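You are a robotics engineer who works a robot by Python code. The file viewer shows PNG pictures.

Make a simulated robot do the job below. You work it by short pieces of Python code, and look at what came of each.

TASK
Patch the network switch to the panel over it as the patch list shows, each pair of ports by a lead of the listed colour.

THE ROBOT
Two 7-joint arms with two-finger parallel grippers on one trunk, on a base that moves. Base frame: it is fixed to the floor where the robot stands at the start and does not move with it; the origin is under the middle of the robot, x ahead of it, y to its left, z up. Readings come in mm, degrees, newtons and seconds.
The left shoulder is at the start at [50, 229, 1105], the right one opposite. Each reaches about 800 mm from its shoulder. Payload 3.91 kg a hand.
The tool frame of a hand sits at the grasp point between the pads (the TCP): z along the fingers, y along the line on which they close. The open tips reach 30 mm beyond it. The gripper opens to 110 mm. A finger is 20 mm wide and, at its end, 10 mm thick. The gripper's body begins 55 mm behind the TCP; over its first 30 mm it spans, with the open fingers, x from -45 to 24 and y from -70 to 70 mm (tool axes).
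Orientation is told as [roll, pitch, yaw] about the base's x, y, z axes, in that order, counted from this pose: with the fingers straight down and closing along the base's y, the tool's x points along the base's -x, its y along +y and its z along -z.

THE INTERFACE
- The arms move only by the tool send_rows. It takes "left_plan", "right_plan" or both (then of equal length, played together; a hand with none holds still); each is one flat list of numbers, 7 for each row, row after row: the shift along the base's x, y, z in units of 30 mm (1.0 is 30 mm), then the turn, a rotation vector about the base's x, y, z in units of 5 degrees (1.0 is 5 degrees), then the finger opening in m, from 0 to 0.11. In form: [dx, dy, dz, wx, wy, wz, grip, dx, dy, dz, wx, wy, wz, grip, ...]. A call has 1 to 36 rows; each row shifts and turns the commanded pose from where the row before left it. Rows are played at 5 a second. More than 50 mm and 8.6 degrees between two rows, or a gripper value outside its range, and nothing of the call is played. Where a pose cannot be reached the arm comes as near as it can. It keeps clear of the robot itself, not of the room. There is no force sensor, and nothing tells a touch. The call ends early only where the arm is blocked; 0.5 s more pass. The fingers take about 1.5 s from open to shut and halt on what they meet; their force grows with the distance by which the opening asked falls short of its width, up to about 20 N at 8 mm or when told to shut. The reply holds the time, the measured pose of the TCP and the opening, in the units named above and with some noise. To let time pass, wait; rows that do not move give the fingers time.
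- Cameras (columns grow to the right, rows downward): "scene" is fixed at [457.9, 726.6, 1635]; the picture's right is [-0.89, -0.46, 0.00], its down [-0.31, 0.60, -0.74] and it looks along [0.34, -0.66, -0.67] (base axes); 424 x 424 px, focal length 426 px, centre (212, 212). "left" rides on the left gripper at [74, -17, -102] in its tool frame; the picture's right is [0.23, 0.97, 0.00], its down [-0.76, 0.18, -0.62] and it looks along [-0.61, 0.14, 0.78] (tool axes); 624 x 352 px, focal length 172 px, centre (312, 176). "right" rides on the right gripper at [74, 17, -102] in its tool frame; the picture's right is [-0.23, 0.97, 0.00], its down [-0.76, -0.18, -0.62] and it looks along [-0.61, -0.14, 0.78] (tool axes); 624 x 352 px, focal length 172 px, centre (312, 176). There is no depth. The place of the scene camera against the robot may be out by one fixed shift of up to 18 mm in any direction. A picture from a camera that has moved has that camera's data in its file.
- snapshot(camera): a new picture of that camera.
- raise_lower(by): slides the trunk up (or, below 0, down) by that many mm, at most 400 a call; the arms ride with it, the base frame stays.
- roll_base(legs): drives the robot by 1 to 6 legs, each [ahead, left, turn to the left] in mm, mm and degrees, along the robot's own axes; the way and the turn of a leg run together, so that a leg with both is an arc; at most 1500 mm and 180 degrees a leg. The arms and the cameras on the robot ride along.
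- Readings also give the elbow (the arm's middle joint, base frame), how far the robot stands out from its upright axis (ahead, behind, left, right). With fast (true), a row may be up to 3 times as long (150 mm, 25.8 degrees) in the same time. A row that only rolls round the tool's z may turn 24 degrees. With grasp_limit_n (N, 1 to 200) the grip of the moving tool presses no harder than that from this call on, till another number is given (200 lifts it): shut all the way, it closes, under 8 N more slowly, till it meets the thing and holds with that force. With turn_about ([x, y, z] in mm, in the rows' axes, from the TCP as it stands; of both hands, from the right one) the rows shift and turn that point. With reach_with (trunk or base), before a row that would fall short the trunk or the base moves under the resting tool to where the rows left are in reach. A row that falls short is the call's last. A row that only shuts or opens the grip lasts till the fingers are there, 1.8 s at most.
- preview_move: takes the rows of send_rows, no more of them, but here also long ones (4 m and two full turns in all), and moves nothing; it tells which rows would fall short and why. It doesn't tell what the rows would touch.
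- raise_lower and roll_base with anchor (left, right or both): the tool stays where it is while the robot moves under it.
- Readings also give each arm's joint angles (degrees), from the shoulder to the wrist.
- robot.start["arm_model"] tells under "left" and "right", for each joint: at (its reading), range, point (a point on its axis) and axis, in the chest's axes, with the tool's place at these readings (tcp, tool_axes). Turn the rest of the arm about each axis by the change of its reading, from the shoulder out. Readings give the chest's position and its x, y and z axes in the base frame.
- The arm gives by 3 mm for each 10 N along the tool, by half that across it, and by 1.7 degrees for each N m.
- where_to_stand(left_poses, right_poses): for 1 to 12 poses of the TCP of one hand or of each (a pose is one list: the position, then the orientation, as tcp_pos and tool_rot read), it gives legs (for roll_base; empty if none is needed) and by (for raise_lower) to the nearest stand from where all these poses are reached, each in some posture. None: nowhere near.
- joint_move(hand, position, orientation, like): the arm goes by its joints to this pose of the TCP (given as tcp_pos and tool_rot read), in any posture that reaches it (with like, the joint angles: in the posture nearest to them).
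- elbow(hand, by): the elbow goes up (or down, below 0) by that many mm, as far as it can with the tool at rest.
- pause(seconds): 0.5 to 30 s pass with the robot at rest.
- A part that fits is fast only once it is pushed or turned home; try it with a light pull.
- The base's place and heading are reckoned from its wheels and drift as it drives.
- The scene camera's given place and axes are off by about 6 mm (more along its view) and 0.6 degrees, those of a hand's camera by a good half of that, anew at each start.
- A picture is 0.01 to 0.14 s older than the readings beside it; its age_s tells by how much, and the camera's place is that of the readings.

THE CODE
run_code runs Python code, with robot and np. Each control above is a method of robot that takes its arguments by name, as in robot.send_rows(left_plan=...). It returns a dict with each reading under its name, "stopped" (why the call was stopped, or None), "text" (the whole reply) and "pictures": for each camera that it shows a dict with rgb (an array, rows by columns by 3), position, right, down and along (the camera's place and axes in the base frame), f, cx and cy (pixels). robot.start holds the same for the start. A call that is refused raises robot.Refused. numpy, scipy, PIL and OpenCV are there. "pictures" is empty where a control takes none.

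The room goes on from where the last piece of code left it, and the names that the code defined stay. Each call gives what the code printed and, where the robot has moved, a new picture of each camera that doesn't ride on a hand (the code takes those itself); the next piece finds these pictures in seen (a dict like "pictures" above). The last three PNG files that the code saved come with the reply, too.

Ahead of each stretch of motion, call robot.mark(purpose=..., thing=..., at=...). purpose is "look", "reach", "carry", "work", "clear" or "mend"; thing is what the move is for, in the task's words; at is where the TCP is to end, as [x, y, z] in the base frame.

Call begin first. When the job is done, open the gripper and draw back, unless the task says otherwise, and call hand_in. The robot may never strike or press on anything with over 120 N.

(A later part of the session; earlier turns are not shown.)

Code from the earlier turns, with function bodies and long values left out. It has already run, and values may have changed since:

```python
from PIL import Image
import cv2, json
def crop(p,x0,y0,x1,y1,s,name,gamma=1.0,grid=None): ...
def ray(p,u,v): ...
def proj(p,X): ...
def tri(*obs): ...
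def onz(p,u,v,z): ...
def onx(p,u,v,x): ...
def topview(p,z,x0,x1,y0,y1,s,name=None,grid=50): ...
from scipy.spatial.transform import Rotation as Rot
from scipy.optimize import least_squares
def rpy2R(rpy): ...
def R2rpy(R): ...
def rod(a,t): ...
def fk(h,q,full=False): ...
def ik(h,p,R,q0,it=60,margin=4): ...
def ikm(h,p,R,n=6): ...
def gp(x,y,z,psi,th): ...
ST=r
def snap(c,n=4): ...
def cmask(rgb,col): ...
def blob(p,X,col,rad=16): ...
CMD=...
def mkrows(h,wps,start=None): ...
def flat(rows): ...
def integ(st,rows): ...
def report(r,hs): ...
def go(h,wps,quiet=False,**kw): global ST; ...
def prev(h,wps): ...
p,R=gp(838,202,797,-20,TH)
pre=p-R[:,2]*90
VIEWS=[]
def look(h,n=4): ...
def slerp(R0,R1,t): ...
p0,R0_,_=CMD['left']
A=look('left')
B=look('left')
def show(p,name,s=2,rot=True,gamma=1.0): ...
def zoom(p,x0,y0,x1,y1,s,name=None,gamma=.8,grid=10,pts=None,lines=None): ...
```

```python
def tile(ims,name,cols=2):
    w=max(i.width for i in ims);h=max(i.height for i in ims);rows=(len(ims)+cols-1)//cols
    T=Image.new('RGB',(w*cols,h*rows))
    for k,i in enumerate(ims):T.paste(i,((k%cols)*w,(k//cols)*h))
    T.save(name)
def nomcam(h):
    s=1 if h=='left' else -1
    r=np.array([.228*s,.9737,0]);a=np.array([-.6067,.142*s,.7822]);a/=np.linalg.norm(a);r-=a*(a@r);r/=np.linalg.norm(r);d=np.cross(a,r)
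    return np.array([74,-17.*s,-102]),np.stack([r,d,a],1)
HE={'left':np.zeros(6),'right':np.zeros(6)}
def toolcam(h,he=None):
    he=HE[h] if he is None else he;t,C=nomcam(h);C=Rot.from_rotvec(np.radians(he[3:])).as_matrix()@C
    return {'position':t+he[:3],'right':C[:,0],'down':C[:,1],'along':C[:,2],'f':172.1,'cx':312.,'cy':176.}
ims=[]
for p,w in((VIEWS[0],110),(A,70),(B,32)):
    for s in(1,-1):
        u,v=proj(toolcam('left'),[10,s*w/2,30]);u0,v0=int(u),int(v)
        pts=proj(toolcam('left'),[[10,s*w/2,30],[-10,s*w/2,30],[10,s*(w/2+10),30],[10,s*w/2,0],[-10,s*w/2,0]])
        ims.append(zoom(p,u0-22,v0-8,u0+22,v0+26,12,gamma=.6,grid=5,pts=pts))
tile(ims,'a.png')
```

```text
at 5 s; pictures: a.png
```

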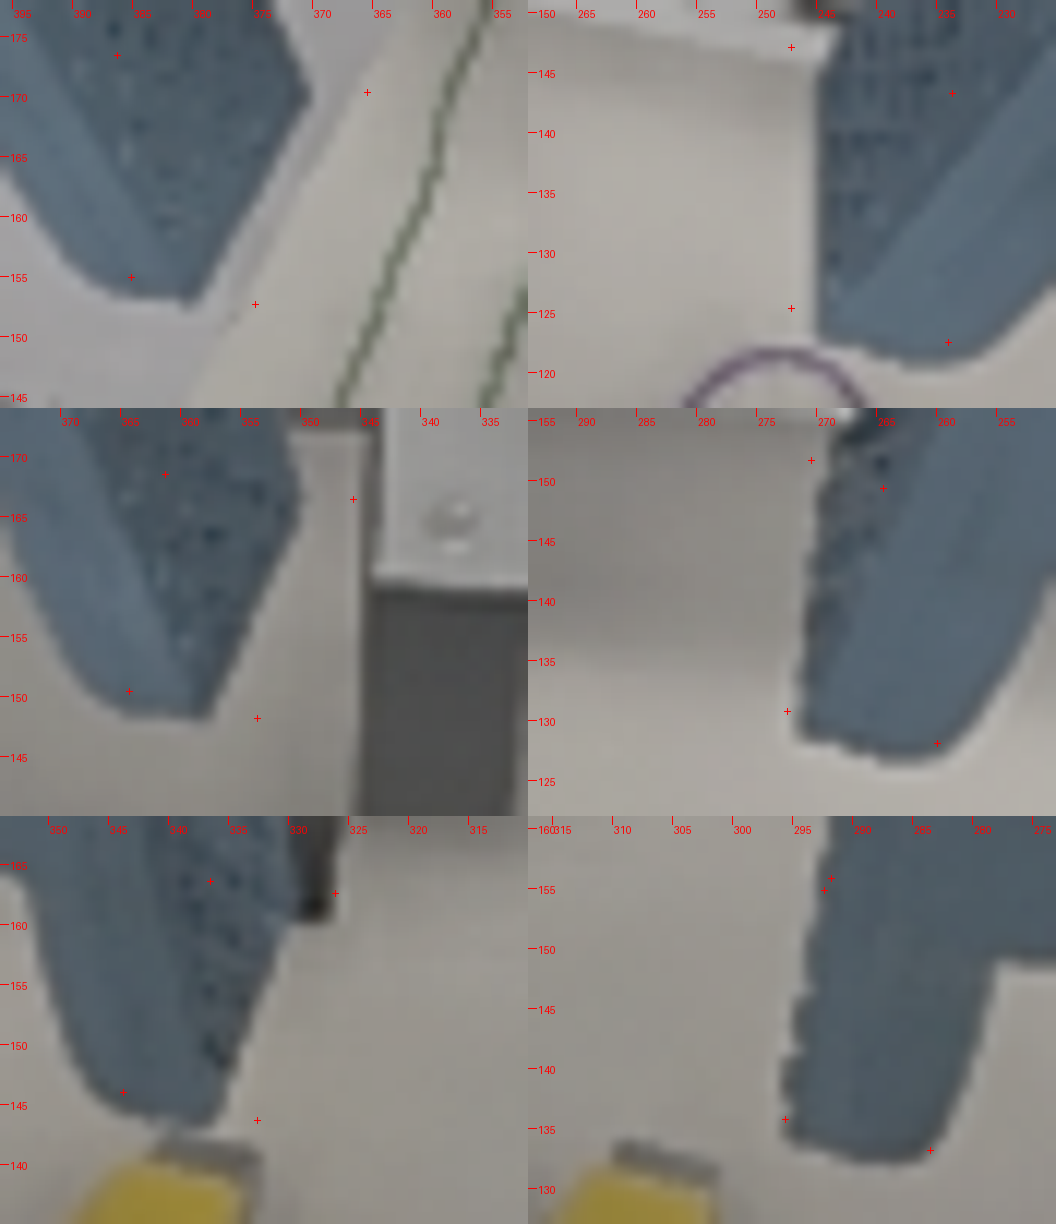

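```python
LET='ABCDEFGHJKLM'
RK=np.array([955.,176,903,0,34.5,102,0,0,0])  # x,y,z of port 1, yaw, pitch, panel dz, dx, dy, roll
def port(n,rk=None):
    rk=RK if rk is None else rk
    if isinstance(n,str): i=LET.index(n);l=np.array([rk[6],rk[7]-i*rk[4],rk[5]])
    else: l=np.array([0,-(n-1)*rk[4],0])
    return rk[:3]+Rot.from_euler('xz',[rk[8],rk[3]],degrees=True).as_matrix()@l
def darkc(p,uv,rad):
    g=p['rgb'].astype(np.float32).mean(2);uv=np.array(uv,float)
    for it in range(3):
        x0=int(uv[0]-rad-2);y0=int(uv[1]-rad-2);n=int(2*rad+5)
        if x0<0 or y0<0 or x0+n>624 or y0+n>352: return None
        up=cv2.resize(g[y0:y0+n,x0:x0+n],None,fx=6,fy=6,interpolation=cv2.INTER_CUBIC)
        yy,xx=np.mgrid[:n*6,:n*6];xx=(xx+.5)/6+x0;yy=(yy+.5)/6+y0
        d2=(xx-uv[0])**2+(yy-uv[1])**2;w=d2<(rad*.6)**2
        sm=cv2.GaussianBlur(up,(0,0),4);k=np.argmin(np.where(w,sm,999));lo=sm.flat[k];hi=np.percentile(up[d2<rad**2],80)
        m=(up<(lo+hi)/2)&(d2<rad**2);nl,lab=cv2.connectedComponents(m.astype(np.uint8));m=lab==lab.flat[k]
        uv=np.array([xx[m].mean(),yy[m].mean()])
    return uv
man={0:{1:(297,160.5),2:(284.3,158),3:(271.2,155.3),4:(257.8,152.7),12:(139,128.5),11:(155.3,131.8),10:(171,135),9:(186,138),'A':(293.7,185.8),'B':(278.2,183),'C':(262.2,180.3),'D':(245.8,177.2),'M':(96.8,150.2),'L':(118,154),'K':(138,157.5),'J':(157.3,161)},
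1:{12:(303.8,190.3),11:(315.5,188.3),10:(327.5,186.2),9:(339.7,184.2),8:(352.2,182),7:(364.8,180),6:(377.7,177.8),1:(446.7,166)},
2:{1:(310.7,168.3),2:(293,167.2),3:(275.7,166),7:(210.3,161.5),8:(194.5,160.4),9:(179.5,159.4),10:(164.8,158.4),11:(150.3,157.3),12:(136,156.4),'K':(137.5,204.5),'L':(121.2,202.8),'M':(105.3,201.3)},
3:{10:(143.3,201.2),11:(129.2,199.7),12:(115.5,198.3),'L':(101,255.7),'M':(86.5,253)}}
OBS=[]
for vi,d in man.items():
    for n,uv in d.items():
        c=darkc(VIEWS[vi],uv,5.)
        if np.linalg.norm(c-uv)>.8: print('moved',vi,n,uv,c);c=np.array(uv)
        OBS.append((vi,n,c))
FOBS={'left':[(110,1,1,(380.0,152.4)),(110,1,-1,(370.0,170.2)),(110,-1,1,(245.0,122.3)),(110,-1,-1,(245,145)),(70,1,1,(357.5,147.8)),(70,1,-1,(349.7,166.2)),(70,-1,1,(271.6,128.4)),(32.2,1,1,(336.2,143.0)),(32.2,-1,1,(296,134))],'right':[]}
OFF={'left':np.zeros(6),'right':np.zeros(6)}
DV={}
FP=np.array([10.,30,0])
def camof(p,he=None,off=None,dv=None):
    h=p['cam'];off=OFF[h] if off is None else off;dv=DV.get(p['id'],np.zeros(6)) if dv is None else dv
    t=p['cmd'][0]+off[:3]+dv[:3];R=Rot.from_rotvec(np.radians(dv[3:])).as_matrix()@p['cmd'][1]@Rot.from_rotvec(np.radians(off[3:])).as_matrix()
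    c=toolcam(h,he);q=dict(c);q['position']=t+R@c['position']
    for k in('right','down','along'):q[k]=R@c[k]
    q['rgb']=p['rgb'];q['tp']=t;q['tR']=R;q['cam']=h;q['id']=p['id']
    return q
def meas(p):
    """two noisy readings of the tool pose at a view"""
    h=p['cam'];t,C=nomcam(h);R=np.stack([p['right'],p['down'],p['along']],1)@C.T
    return [(p['position']-R@t,R),(np.array(p['st'][h+'_tcp_pos']),rpy2R(p['st'][h+'_tool_rot']))]
for p in VIEWS:
    for t,R in meas(p): print(p['id'],(t-p['cmd'][0]).round(1),np.degrees(Rot.from_matrix(R@p['cmd'][1].T).as_rotvec()).round(2))
EXTRA=[]
def bundle(verbose=True):
    global RK,FP
    ids=sorted({o[0] for o in OBS});ix={v:i for i,v in enumerate(ids)}
    x0=np.r_[RK,HE['left'],HE['right'],FP,np.concatenate([DV.get(v,np.zeros(6)) for v in ids])]
    by={v:[o for o in OBS if o[0]==v] for v in ids}
    def res(x,parts=False):
        rk=x[:9];he={'left':x[9:15],'right':x[15:21]};fp=x[21:24];dv=x[24:].reshape(-1,6);r=[];rr=[]
        Rk=Rot.from_euler('xz',[rk[8],rk[3]],degrees=True).as_matrix()
        for v in ids:
            p=VIEWS[v];c=camof(p,he[p['cam']],None,dv[ix[v]])
            L=np.array([[rk[6],rk[7]-LET.index(o[1])*rk[4],rk[5]] if isinstance(o[1],str) else [0,-(o[1]-1)*rk[4],0] for o in by[v]])
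            e=proj(c,rk[:3]+L@Rk.T)-np.array([o[2] for o in by[v]]);r.append(e.ravel()/.25);rr.append(e)
            r.append(dv[ix[v]]/[.6,.6,.6,.15,.15,.15])
        for h in he:
            r.append(he[h]/[3,3,3,.35,.35,.35]);c=toolcam(h,he[h])
            for w,sy,sx,uv in FOBS[h]: r.append((proj(c,[sx*fp[0],sy*(w/2+fp[2]),fp[1]])-uv)/.3)
        r.append((fp-[10,30,0])/[.5,.7,.5]);r.append(rk[[6,7,8]]/[1.,.3,.05])
        return rr if parts else np.concatenate(r)
    s=least_squares(res,x0,loss='soft_l1',f_scale=2)
    x=s.x;RK=x[:9];HE['left']=x[9:15];HE['right']=x[15:21];FP=x[21:24]
    for v in ids: DV[v]=x[24+6*ix[v]:30+6*ix[v]]
    sd=np.sqrt(np.diag(np.linalg.inv(s.jac.T@s.jac)))
    if verbose:
        np.set_printoptions(suppress=True,linewidth=170)
        print('rack',RK.round(2),sd[:9].round(2));print('HEl',HE['left'].round(2),sd[9:15].round(2));print('HEr',HE['right'].round(2),sd[15:21].round(2));print('FP',FP.round(2))
        for v,e in zip(ids,res(x,True)): print(v,'rms',np.sqrt((e**2).mean()).round(2),'dv',DV[v].round(2))
bundle()
```

```text
0 [-0.7  1.3 -1.4] [ 0.02  0.12 -0.01]
0 [-0.1 -0.6  1.3] [ 0.   -0.   -0.05]
1 [0.4 0.8 0.2] [-0.02  0.18 -0.05]
1 [ 0.   0.  -0.1] [0. 0. 0.]
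2 [-0.9  0.4  0.3] [-0.04  0.14 -0.25]
2 [-0.7 -2.   0.4] [ 0.06  0.24 -0.09]
3 [ 0.6  0.9 -0.7] [ 0.15  0.11 -0.09]
3 [ 0.6 -0.2  0.2] [ 0.1   0.28 -0.1 ]
rack [946.61 175.92 908.69  -0.11  33.84  99.56  -0.23  -0.11  -0.  ] [1.45 0.74 1.32 0.18 0.14 0.43 0.42 0.24 0.05]
HEl [-4.83 -0.67  5.55  0.1   0.06 -0.3 ] [0.56 0.45 0.96 0.14 0.21 0.13]
HEr [ 1.59  1.16 -3.4  -0.25 -0.1   0.02] [2.08 2.16 2.16 0.22 0.28 0.23]
FP [ 9.64 29.86  0.47]
0 rms 0.05 dv [ 0.25  0.08 -0.18  0.01  0.    0.1 ]
1 rms 0.06 dv [-0.06  0.05  0.12  0.04 -0.02 -0.01]
2 rms 0.05 dv [-0.41 -0.38  0.22 -0.06 -0.   -0.22]
3 rms 0.04 dv [ 0.21  0.24 -0.16  0.07  0.    0.12]
at 5 s; pictures: none, as the robot has not moved
```

```python
from scipy.ndimage import map_coordinates
from scipy.spatial import ConvexHull
def chroma(rgb,col):
    a=rgb.astype(np.float32);r,g,b=a[...,0],a[...,1],a[...,2]
    return {'Y':(r+g)/2-b-0.07*g,'G':g-(r+b)/2,'P':(r+b)/2-g}[col]
DIM=np.array([24.,16,12]);RAD=1.0
_d=np.array([[i,j,k] for i in(-1,0,1) for j in(-1,0,1) for k in(-1,0,1) if (i,j,k)!=(0,0,0)],float);_d/=np.linalg.norm(_d,axis=1)[:,None]
_c=np.array([[i,j,k] for i in(-1,1) for j in(-1,1) for k in(-1,1)],float)
def plugR(psi,pit=0,rol=0): return Rot.from_euler('xyz',[rol,pit,psi],degrees=True).as_matrix()
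def bodyedges(c,X,R,dim):
    """silhouette samples of the body: local unit-cube coords, pixel, outward normal"""
    P=proj(c,X+(_c*(dim/2-RAD))@R.T);hv=ConvexHull(P).vertices;out=[]
    for a,b in zip(hv,np.roll(hv,-1)):
        e=P[b]-P[a];L=np.linalg.norm(e)
        if L<2: continue
        n=np.array([e[1],-e[0]])/L
        if n@(P[a]-P.mean(0))<0:n=-n
        k=max(2,int(L/1.2))
        for t in np.linspace(.12,.88,k): out.append((_c[a]*(1-t)+_c[b]*t,n))
    return np.array([o[0] for o in out]),np.array([o[1] for o in out])
def edgepix(c,X,R,dim,U,N):
    Q=X+(U*(dim/2-RAD))@R.T;uv=proj(c,Q);dep=(Q-c['position'])@c['along']
    m=((uv-[312,176])*N).sum(1)/c['f']
    return uv+N*(RAD*c['f']/dep*np.sqrt(1+m**2))[:,None]
def bootnose(c,X,R,dim):
    th=np.linspace(0,2*np.pi,12,endpoint=False);L=dim[0]/2
    boot=np.r_[np.c_[np.full(12,-L),5.3*np.cos(th),5.3*np.sin(th)],np.c_[np.full(12,-L-11),3.6*np.cos(th),3.6*np.sin(th)]]
    nose=_c*[8,6.6,4.6]+[L+8,0,0]
    f=lambda Q:(lambda P:P[ConvexHull(P).vertices].astype(np.float32))(proj(c,X+Q@R.T))
    return f(boot),f(nose)
def findedges(c,X,R,dim,col,rng_=3.0,nofinger=True):
    ch=c.setdefault('ch'+col,chroma(c['rgb'],col));U,N=bodyedges(c,X,R,dim);uv=edgepix(c,X,R,dim,U,N)
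    boot,nose=bootnose(c,X,R,dim);s=np.arange(-rng_-2,rng_+2.01,.25);keep=[];tg=[]
    front=((c['position']-X)@R[:,0])>dim[0]/2
    if 'blue' not in c: a=c['rgb'].astype(np.float32);c['blue']=(a[...,2]-a[...,0])*(a[...,1]>a[...,0])
    for i in range(len(U)):
        q=tuple(map(float,uv[i]))
        if not(3<q[0]<621 and 3<q[1]<349):continue
        if cv2.pointPolygonTest(boot,q,True)>-1.0: continue
        if front and cv2.pointPolygonTest(nose,q,True)>-1.0: continue
        pts=uv[i]+s[:,None]*N[i];pr=map_coordinates(ch,[pts[:,1]-.5,pts[:,0]-.5],order=1,mode='nearest')
        g=pr[:-8]-pr[8:];g=g*(1-.04*np.abs(s[4:-4]));g=np.where(pr[8:]<.5*pr[:-8],g,0);k=np.argmax(g[2:-2])+6
        hi=pr[k-6:k-2].mean();lo=pr[k+3:k+7].mean()
        if hi<8 or lo>.4*hi: continue
        if nofinger and map_coordinates(c['blue'],[[pts[k+5,1]-.5],[pts[k+5,0]-.5]],order=1,mode='nearest')[0]>7: continue
        mid=(hi+lo)/2;js=[j for j in range(k-4,k+4) if pr[j]>=mid>pr[j+1]]
        if not js: continue
        j=js[0];ss=s[j]+.25*(pr[j]-mid)/(pr[j]-pr[j+1]);keep.append(i);tg.append(uv[i]+ss*N[i])
    return U[keep],N[keep],np.array(tg).reshape(-1,2)
ZP=797.
def fitplug(cams,x,y,psi,col,z=None,freez=False,freedim=False,freetilt=False,its=(5,4,3,2,1.5,1.5)):
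    z=ZP if z is None else z;v=np.array([x,y,psi,z,*DIM,0,0.]);v0=v.copy()
    sg=np.array([20,20,20,10 if freez else .01]+[2 if freedim else .01]*3+[8 if freetilt else .01]*2)
    un=lambda v:(np.array([v[0],v[1],v[3]]),plugR(v[2],v[7],v[8]),v[4:7])
    for rg in its:
        E=[findedges(c,*un(v),col,rg) for c in cams]
        def res(v):
            a=un(v);return np.concatenate([((edgepix(c,*a,U,N)-T)*N).sum(1)/.3 for c,(U,N,T) in zip(cams,E) if len(U)]+[(v-v0)/sg])
        s=least_squares(res,v,loss='soft_l1',x_scale=np.minimum(sg,1));v=s.x
    n=sum(len(e[0]) for e in E);return v,n,float(np.sqrt((s.fun[:n]**2).mean())*.3) if n else 9
def pluglines(c,X,R,dim=None):
    dim=DIM if dim is None else dim;ls=[]
    for Q,colr in((_c*dim/2,(255,0,0)),(_c*[8,6.6,4.6]+[dim[0]/2+8,0,0],(0,255,255))):
        P=proj(c,X+Q@R.T)
        for a in range(8):
            for b in range(a):
                if np.abs(_c[a]-_c[b]).sum()==2: ls.append(([P[a],P[b]],colr))
    return ls
def showplug(c,X,R,dim=None,size=420,half=None,extra=[]):
    uv=proj(c,X);d=(X-c['position'])@c['along'];hf=half or int(36*c['f']/d)+2;u,v=int(uv[0]),int(uv[1])
    return zoom(c,u-hf,v-hf,u+hf,v+hf,size/(2*hf),lines=pluglines(c,X,R,dim)+extra)
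PL={'Y1a':[855,243,-17],'Y1b':[838,202,-20],'G1a':[843,390,182],'G1b':[846,351,183],'G2a':[788,377,78],'Y3a':[734,7,-103],'P3a':[826,-40,68],'P3b':[793,-20,66],'P1a':[932,335,7],'P1b':[940,296,8]}
cA,cB,c0,c1=[camof(VIEWS[i]) for i in(2,3,0,1)]
def centre_guess(k,cams):
    ob=[]
    for c in cams:
        b=blob(c,np.r_[PL[k][:2],800],k[0],22)
        if b is not None: ob.append((c,*b))
    return tri(*ob)
for k in PL: print(k,centre_guess(k,[cA,cB,c0]))
```

```text
Y1a (array([854. , 238.9, 811.5]), [0.6, 0.5, 0.3])
Y1b (array([838.1, 200.7, 807. ]), [0.5, 0.7, 0.3])
G1a (array([846.6, 381. , 807. ]), [0.7, 0.9, 1.3])
G1b (array([848.4, 342.8, 808.8]), [0.3, 0.7, 0.8])
G2a (array([788.2, 364.1, 813.5]), [0.3, 0.3])
Y3a (array([742.1,   9.9, 802.2]), [5.6, 3.2, 2.5])
P3a (array([832. , -50.6, 778.9]), [4.4, 4.4])
P3b (array([797.1, -23.3, 801.2]), [1.2, 0.6, 1.0])
P1a (array([929.6, 329.1, 804.8]), [0.0, 0.5, 0.5])
P1b (array([939.3, 290.5, 805.7]), [0.6, 0.6, 0.7])
at 5 s; pictures: none, as the robot has not moved
```

```python
init={'Y1a':[854,239,-17,810],'Y1b':[838,201,-20,807],'G1a':[846.6,381,182,807],'G1b':[848.4,343,183,808],'G2a':[788,367,78,812],'Y3a':[736,7,-103,805],'P3a':[826,-42,68,803],'P3b':[795,-23,66,803],'P1a':[930,329,7,805]}
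ims=[]
for k,(x,y,psi,z) in init.items():
    v,n,e=fitplug([cA,cB,c0],x,y,psi,k[0],z=z,freez=True,freedim=True,freetilt=True)
    print(k,v.round(1),n,round(e,2))
    ims.append(showplug(cB,v[[0,1,3]],plugR(v[2],v[7],v[8]),v[4:7]))
tile(ims,'a.png',3)
# table height from the rack's feet
print(tri((c0,310.3,145.2),(cA,333.7,128)),tri((c0,318,147),(cA,346,128.5)))
zoom(A,320,115,360,145,15,'b.png',grid=5);
```

```text
Y1a [860.8 238.2 -24.6 804.2  19.7  13.7  11.2  -5.5  -0.5] 69 0.25
Y1b [840.1 199.3 -23.5 808.6  22.3  14.1   8.3   8.2  -1.6] 71 0.24
G1a [845.9 382.8 186.8 804.1  24.1  14.4   9.8  -2.5 -10.4] 73 0.21
G1b [849.4 345.8 185.3 802.2  24.1  14.6  12.2  -1.4 -14.3] 66 0.27
G2a [791.9 370.2  79.3 803.7  22.3  14.5  10.9   2.    0.4] 139 0.35
Y3a [ 738.5    6.7 -110.1  806.6   22.6   14.2   10.7    1.5   -0.3] 114 0.14
P3a [829.9 -35.1  67.4 806.4  24.   13.   10.9  -1.5  -1. ] 70 0.13
P3b [797.3 -17.5  60.2 806.4  24.   13.9  10.3   4.6  -5. ] 86 0.15
P1a [930.8 328.6  13.8 807.1  23.8  14.3   9.3   4.    1. ] 51 0.16
(array([947.1, 211.6, 807.8]), [0.5, 0.5]) (array([948. , 236.9, 806.9]), [0.7, 0.7])
at 5 s; pictures: a.png, b.png
```

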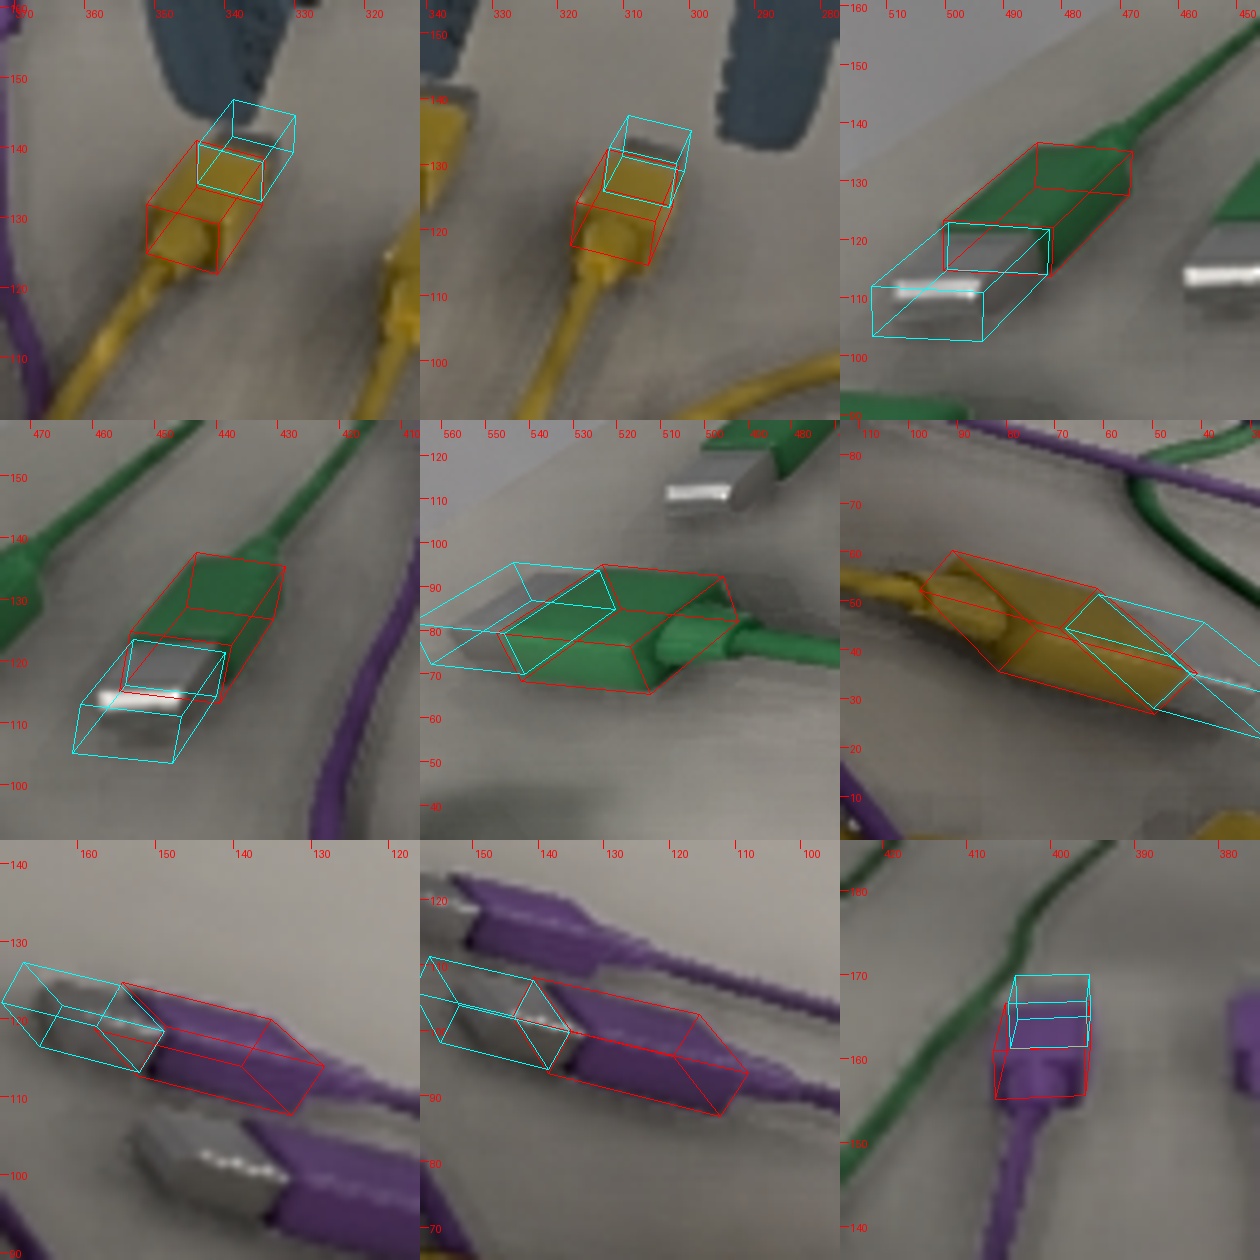

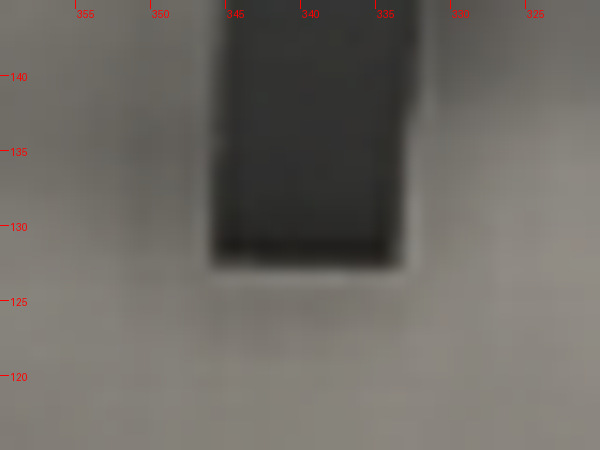

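```python
def bootnose(c,X,R,dim):
    th=np.linspace(0,2*np.pi,12,endpoint=False);L=dim[0]/2
    boot=np.r_[np.c_[np.full(12,-L),4.8*np.cos(th),4.8*np.sin(th)],np.c_[np.full(12,-L-10),3.2*np.cos(th),3.2*np.sin(th)]]
    nose=_c*NOSE/2+[L+NOSE[0]/2,0,0]
    f=lambda Q:(lambda P:P[ConvexHull(P).vertices].astype(np.float32))(proj(c,X+Q@R.T))
    return f(boot),f(nose)
NOSE=np.array([13.,11.7,8.2])
def pluglines(c,X,R,dim=None):
    dim=DIM if dim is None else dim;ls=[]
    for Q,colr in((_c*dim/2,(255,0,0)),(_c*NOSE/2+[dim[0]/2+NOSE[0]/2,0,0],(0,255,255))):
        P=proj(c,X+Q@R.T)
        for a in range(8):
            for b in range(a):
                if np.abs(_c[a]-_c[b]).sum()==2: ls.append(([P[a],P[b]],colr))
    return ls
DIM=np.array([22.5,14.3,10.8])
init={'Y1a':[859,238,-24,806],'Y1b':[840,199,-23,806],'G1a':[846,382,185,806],'G1b':[848.4,344,185,806],'G2a':[791,369,79,806],'Y3a':[738,7,-110,806],'P3a':[830,-35,67,806],'P3b':[797,-17,60,806],'P1a':[931,329,12,806],'P1b':[939,291,12,806]}
ks=list(init);V=np.array([init[k] for k in ks],float);cams=[cA,cB]
for it in range(4):
    E=[[findedges(c,v[[0,1,3]],plugR(v[2]),DIM,k[0],2 if it else 3) for c in cams] for k,v in zip(ks,V)]
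    def res(x):
        dim=x[:3];W=x[3:].reshape(-1,4)
        return np.concatenate([((edgepix(c,v[[0,1,3]],plugR(v[2]),dim,U,N)-T)*N).sum(1)/.3 for v,e in zip(W,E) for c,(U,N,T) in zip(cams,e) if len(U)])
    s=least_squares(res,np.r_[DIM,V.ravel()],loss='soft_l1');DIM=s.x[:3];V=s.x[3:].reshape(-1,4)
print(DIM.round(2),np.sqrt((s.fun**2).mean())*.3)
for k,v in zip(ks,V):print(k,v.round(1))
for x in (947,950): print(onx(cA,333.3,127.2,x).round(1),onx(cA,346,127.1,x).round(1),onx(cB,326.5,160.3,x).round(1),onx(cB,121,151,x).round(1),onx(cA,141,119.7,x).round(1))
tile([showplug(cB,v[[0,1,3]],plugR(v[2])) for v in V[:9]],'a.png',3)
```

```text
[22.05 14.26 10.62] 0.27194696356124387
Y1a [860.4 238.3 -20.9 804.3]
Y1b [840.8 199.3 -23.6 805.9]
G1a [846.6 382.9 184.8 804. ]
G1b [850.2 345.4 184.1 803.3]
G2a [791.9 370.3  80.7 803.7]
Y3a [ 738.6    6.5 -111.9  806.5]
P3a [829.9 -36.3  65.8 806.1]
P3b [796.6 -18.6  65.9 806.7]
P1a [933.  329.4  12.5 804.9]
P1b [943.5 291.2  11.6 804.7]
[947.  211.1 805.9] [947.  237.4 804.3] [947.  211.9 803.6] [ 947.  -251.3  804.8] [ 947.  -251.   806.7]
[950.  211.  803.1] [950.  237.6 801.4] [950.  211.5 802.2] [ 950.  -256.8  803.4] [ 950. -256.  804.]
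at 5 s; pictures: a.png
```

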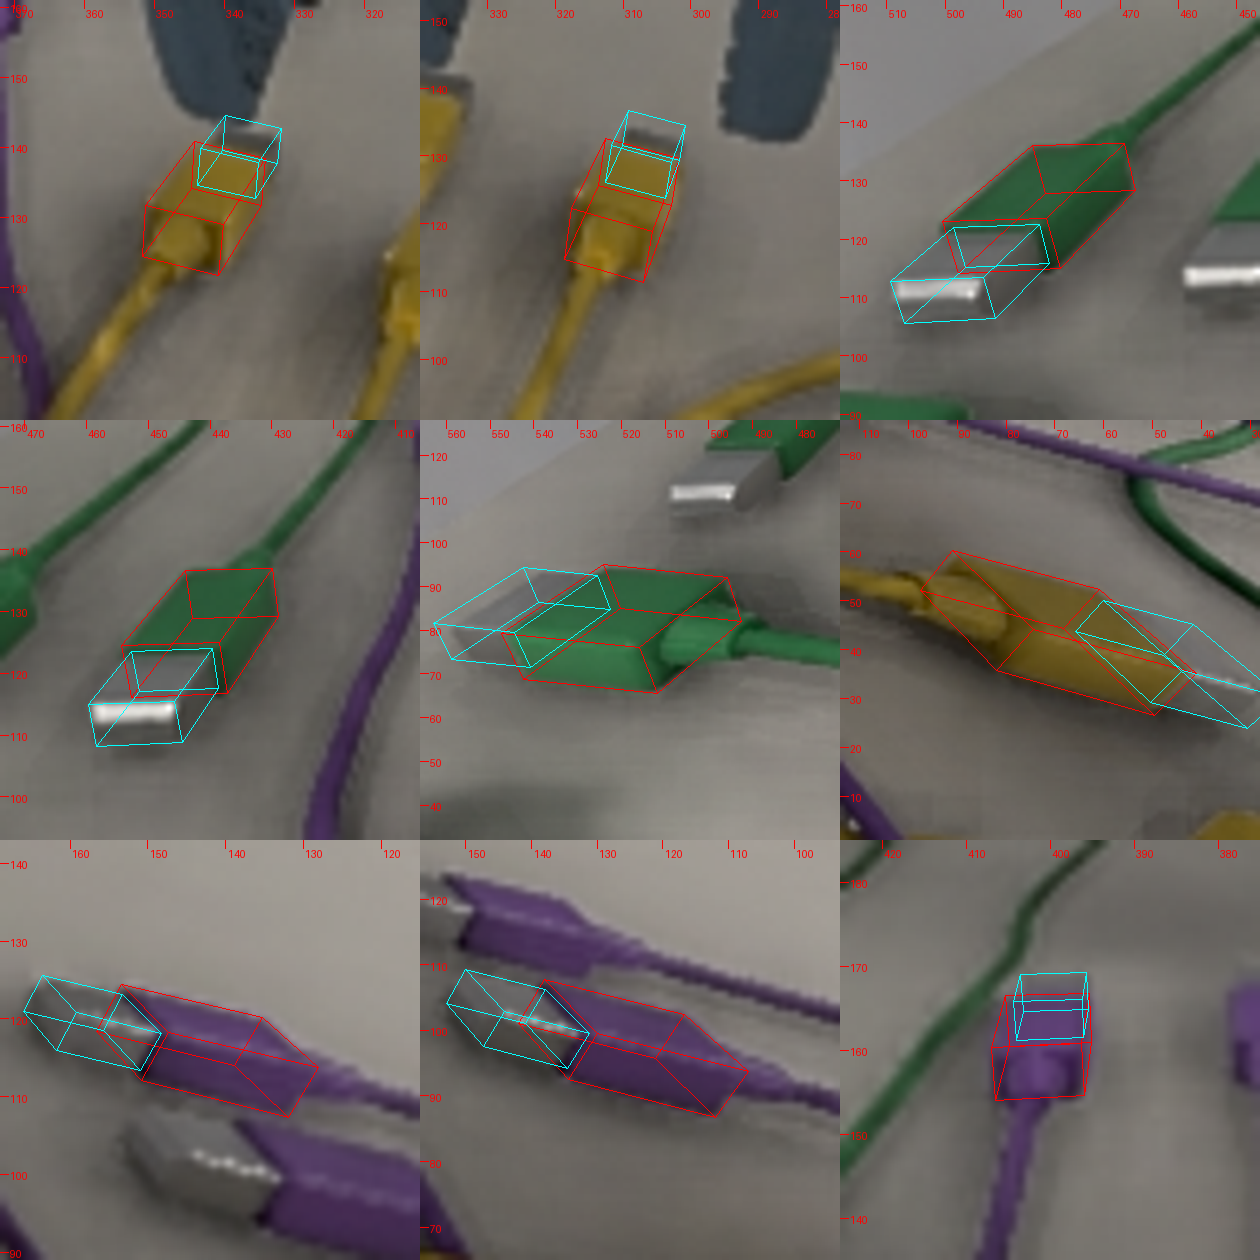

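```python
zoom(B,280,0,470,115,7,'a.png');zoom(B,130,0,320,115,7,'b.png');zoom(A,240,0,420,75,7,'c.png');
```

```text
at 5 s; pictures: a.png, b.png, c.png
```

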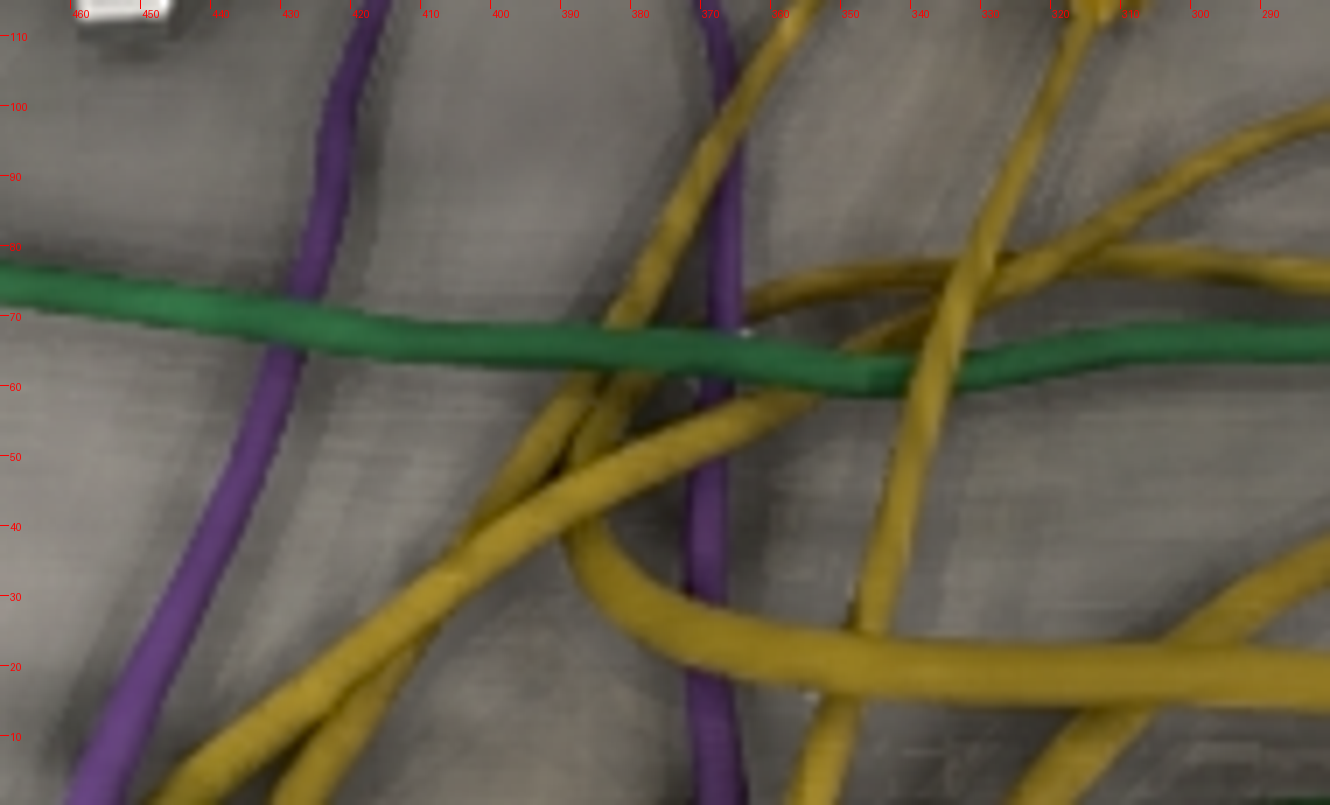

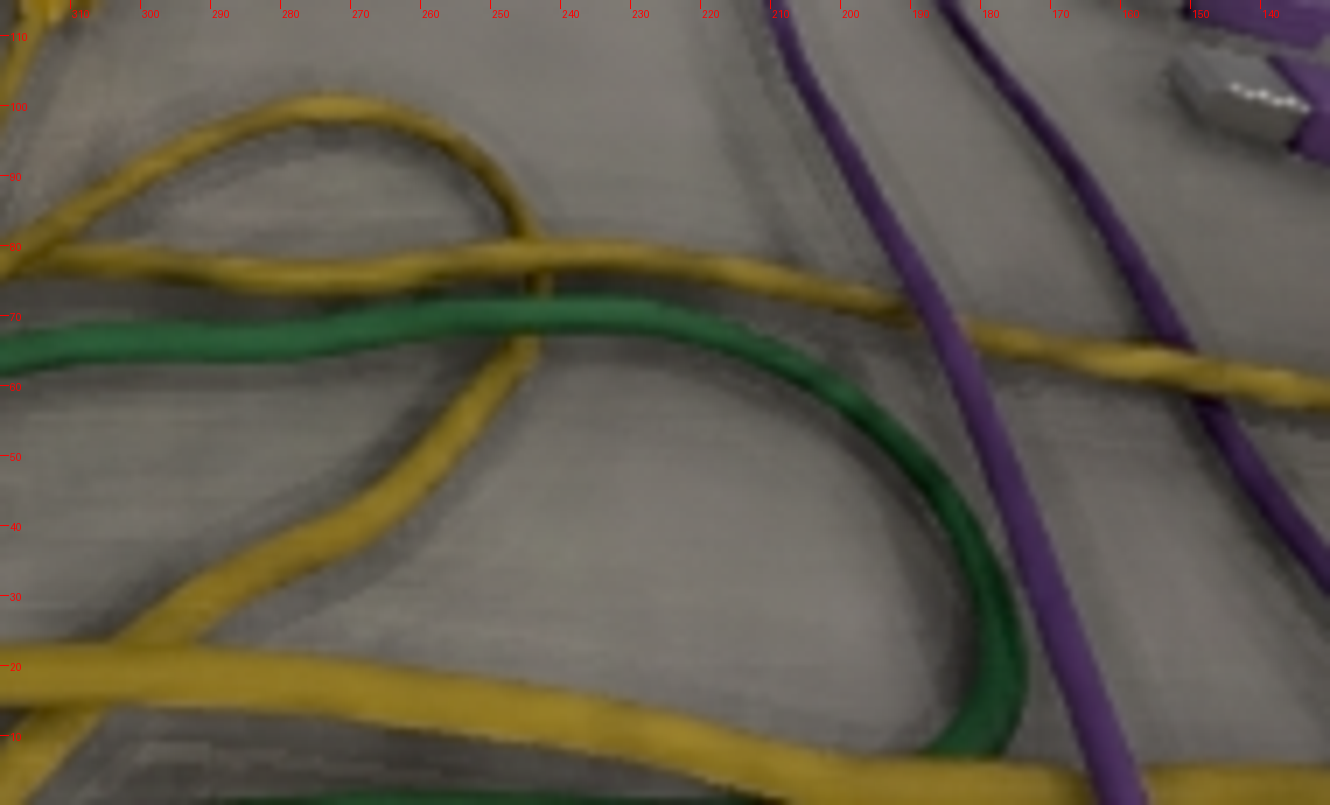

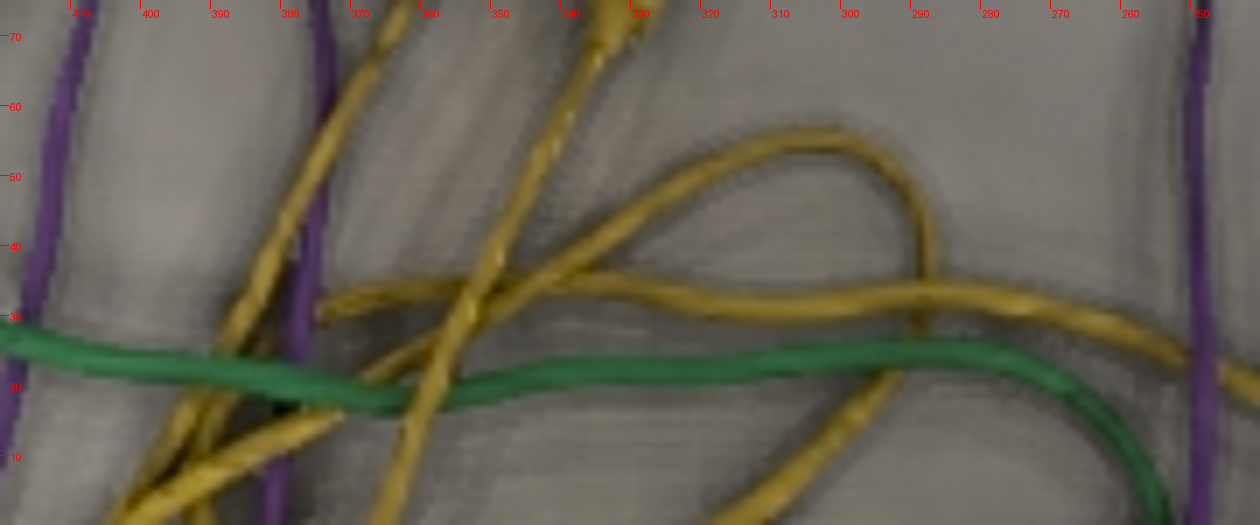

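```python
ZT=800.;ZP=805.3
def grasp_pose(x,y,psi,th=32,clear=1.3,back=8.3):
    t=np.radians(th);R=rpy2R([0,-th,psi]);d=np.array([np.cos(np.radians(psi)),np.sin(np.radians(psi)),0])
    apex_f=30*np.sin(t)-9.8*np.cos(t);apex_d=30*np.cos(t)+9.8*np.sin(t)
    front=30*np.sin(t)+9.8*np.cos(t)
    return np.array([x,y,ZT+clear+apex_d])+d*(11-3.0-front),R
p,R=grasp_pose(840.8,199.3,-23.5,clear=1.8)
print(p)
go('left',[(p-R[:,2]*20,R,0.028,30),(p,R,0.028,10)])
C=look('left');cC=camof(C)
v,n,e=fitplug([cB,cC],840.8,199.3,-23.5,'Y',freez=True,freetilt=True);print(v.round(1),n,e)
tile([showplug(c,v[[0,1,3]],plugR(v[2],v[7],v[8]),size=600) for c in(cB,cC)],'a.png');show(C,'b.png')
```

```text
[825.93587831 205.76310405 832.43465167]
left t 6.4 tcp [826.2 205.4 833. ] rot [0.1, -31.7, -23.4] err [ 0.3 -0.4  0.6] [0.2 0.2 0.2] w 28.1 q [85.0, 58.2, -106.8, 122.8, -131.2, 53.1, -123.9] elb [602.5, 500.5, 1084.7] chest [375.8, 18.7, 1102.9]  
[839.5 199.6 -24.5 807.3  22.   14.3  10.6   5.    0.1] 72 0.3234507072520028
at 6 s; pictures: scene, a.png, b.png
```

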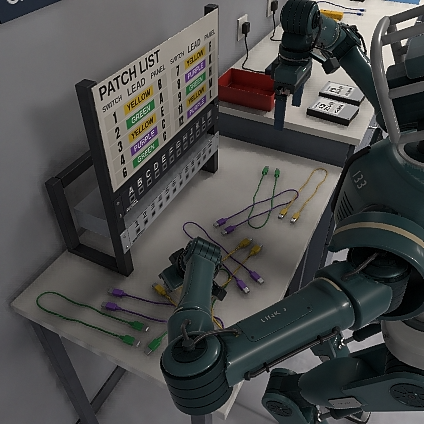

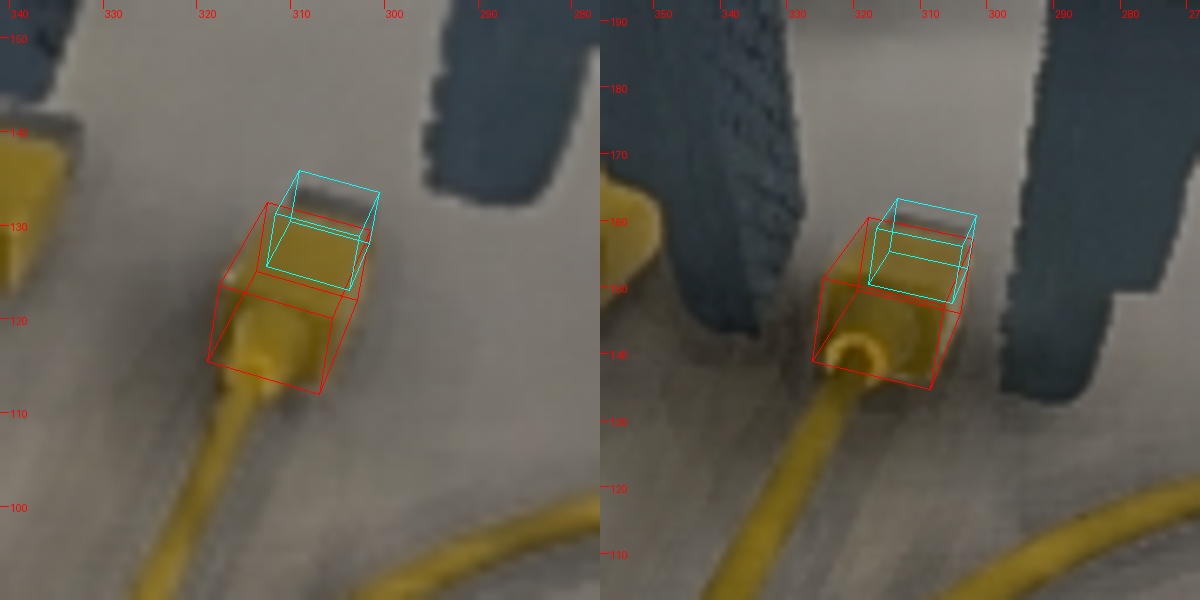

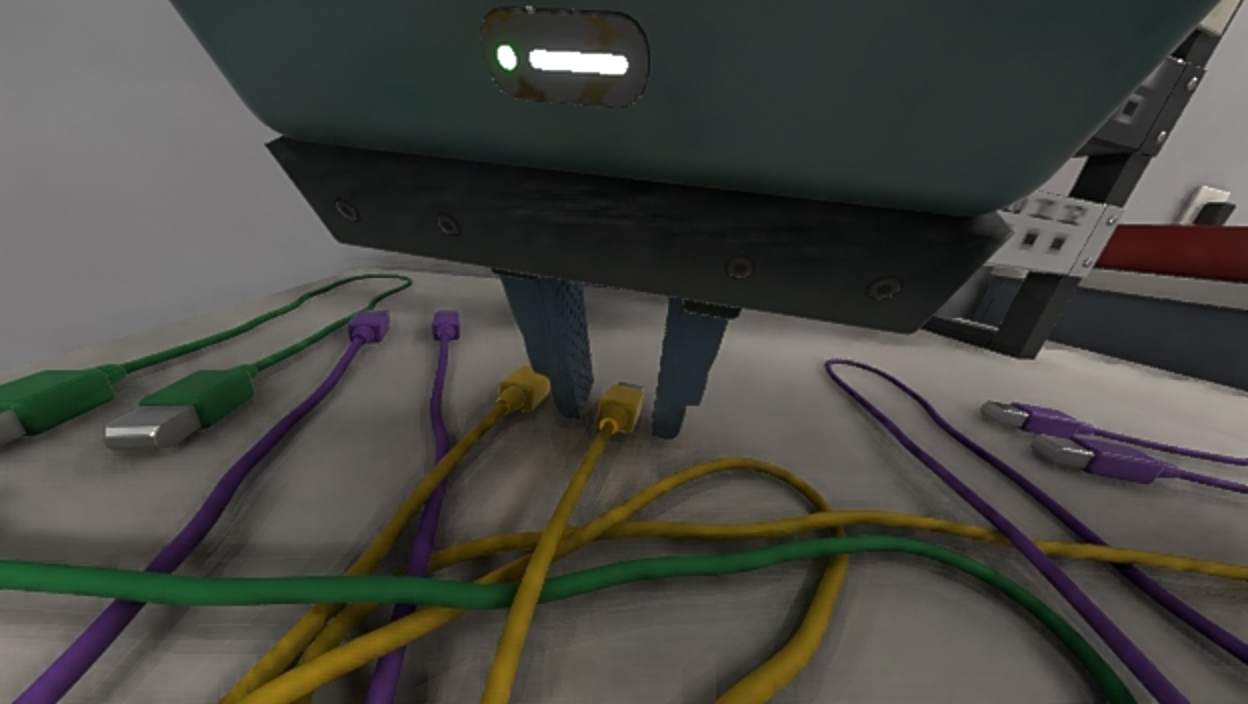

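```python
go('left',[(None,None,0.0)])
D=look('left');cD=camof(D)
zoom(C,485,118,580,178,13,'a.png');zoom(C,30,100,140,160,12,'b.png');
tile([zoom(q,290,122,340,172,13,grid=5) for q in (C,D)],'c.png')
```

```text
left t 6.9 tcp [826.3 205.6 833.1] rot [0.1, -31.7, -23.4] err [ 0.4 -0.2  0.7] [0.2 0.2 0.2] w 14.1 q [85.0, 58.2, -106.8, 122.8, -131.1, 53.1, -123.9] elb [602.5, 500.5, 1084.7] chest [375.9, 18.7, 1102.9]
at 7 s; pictures: scene, a.png, b.png, c.png
```

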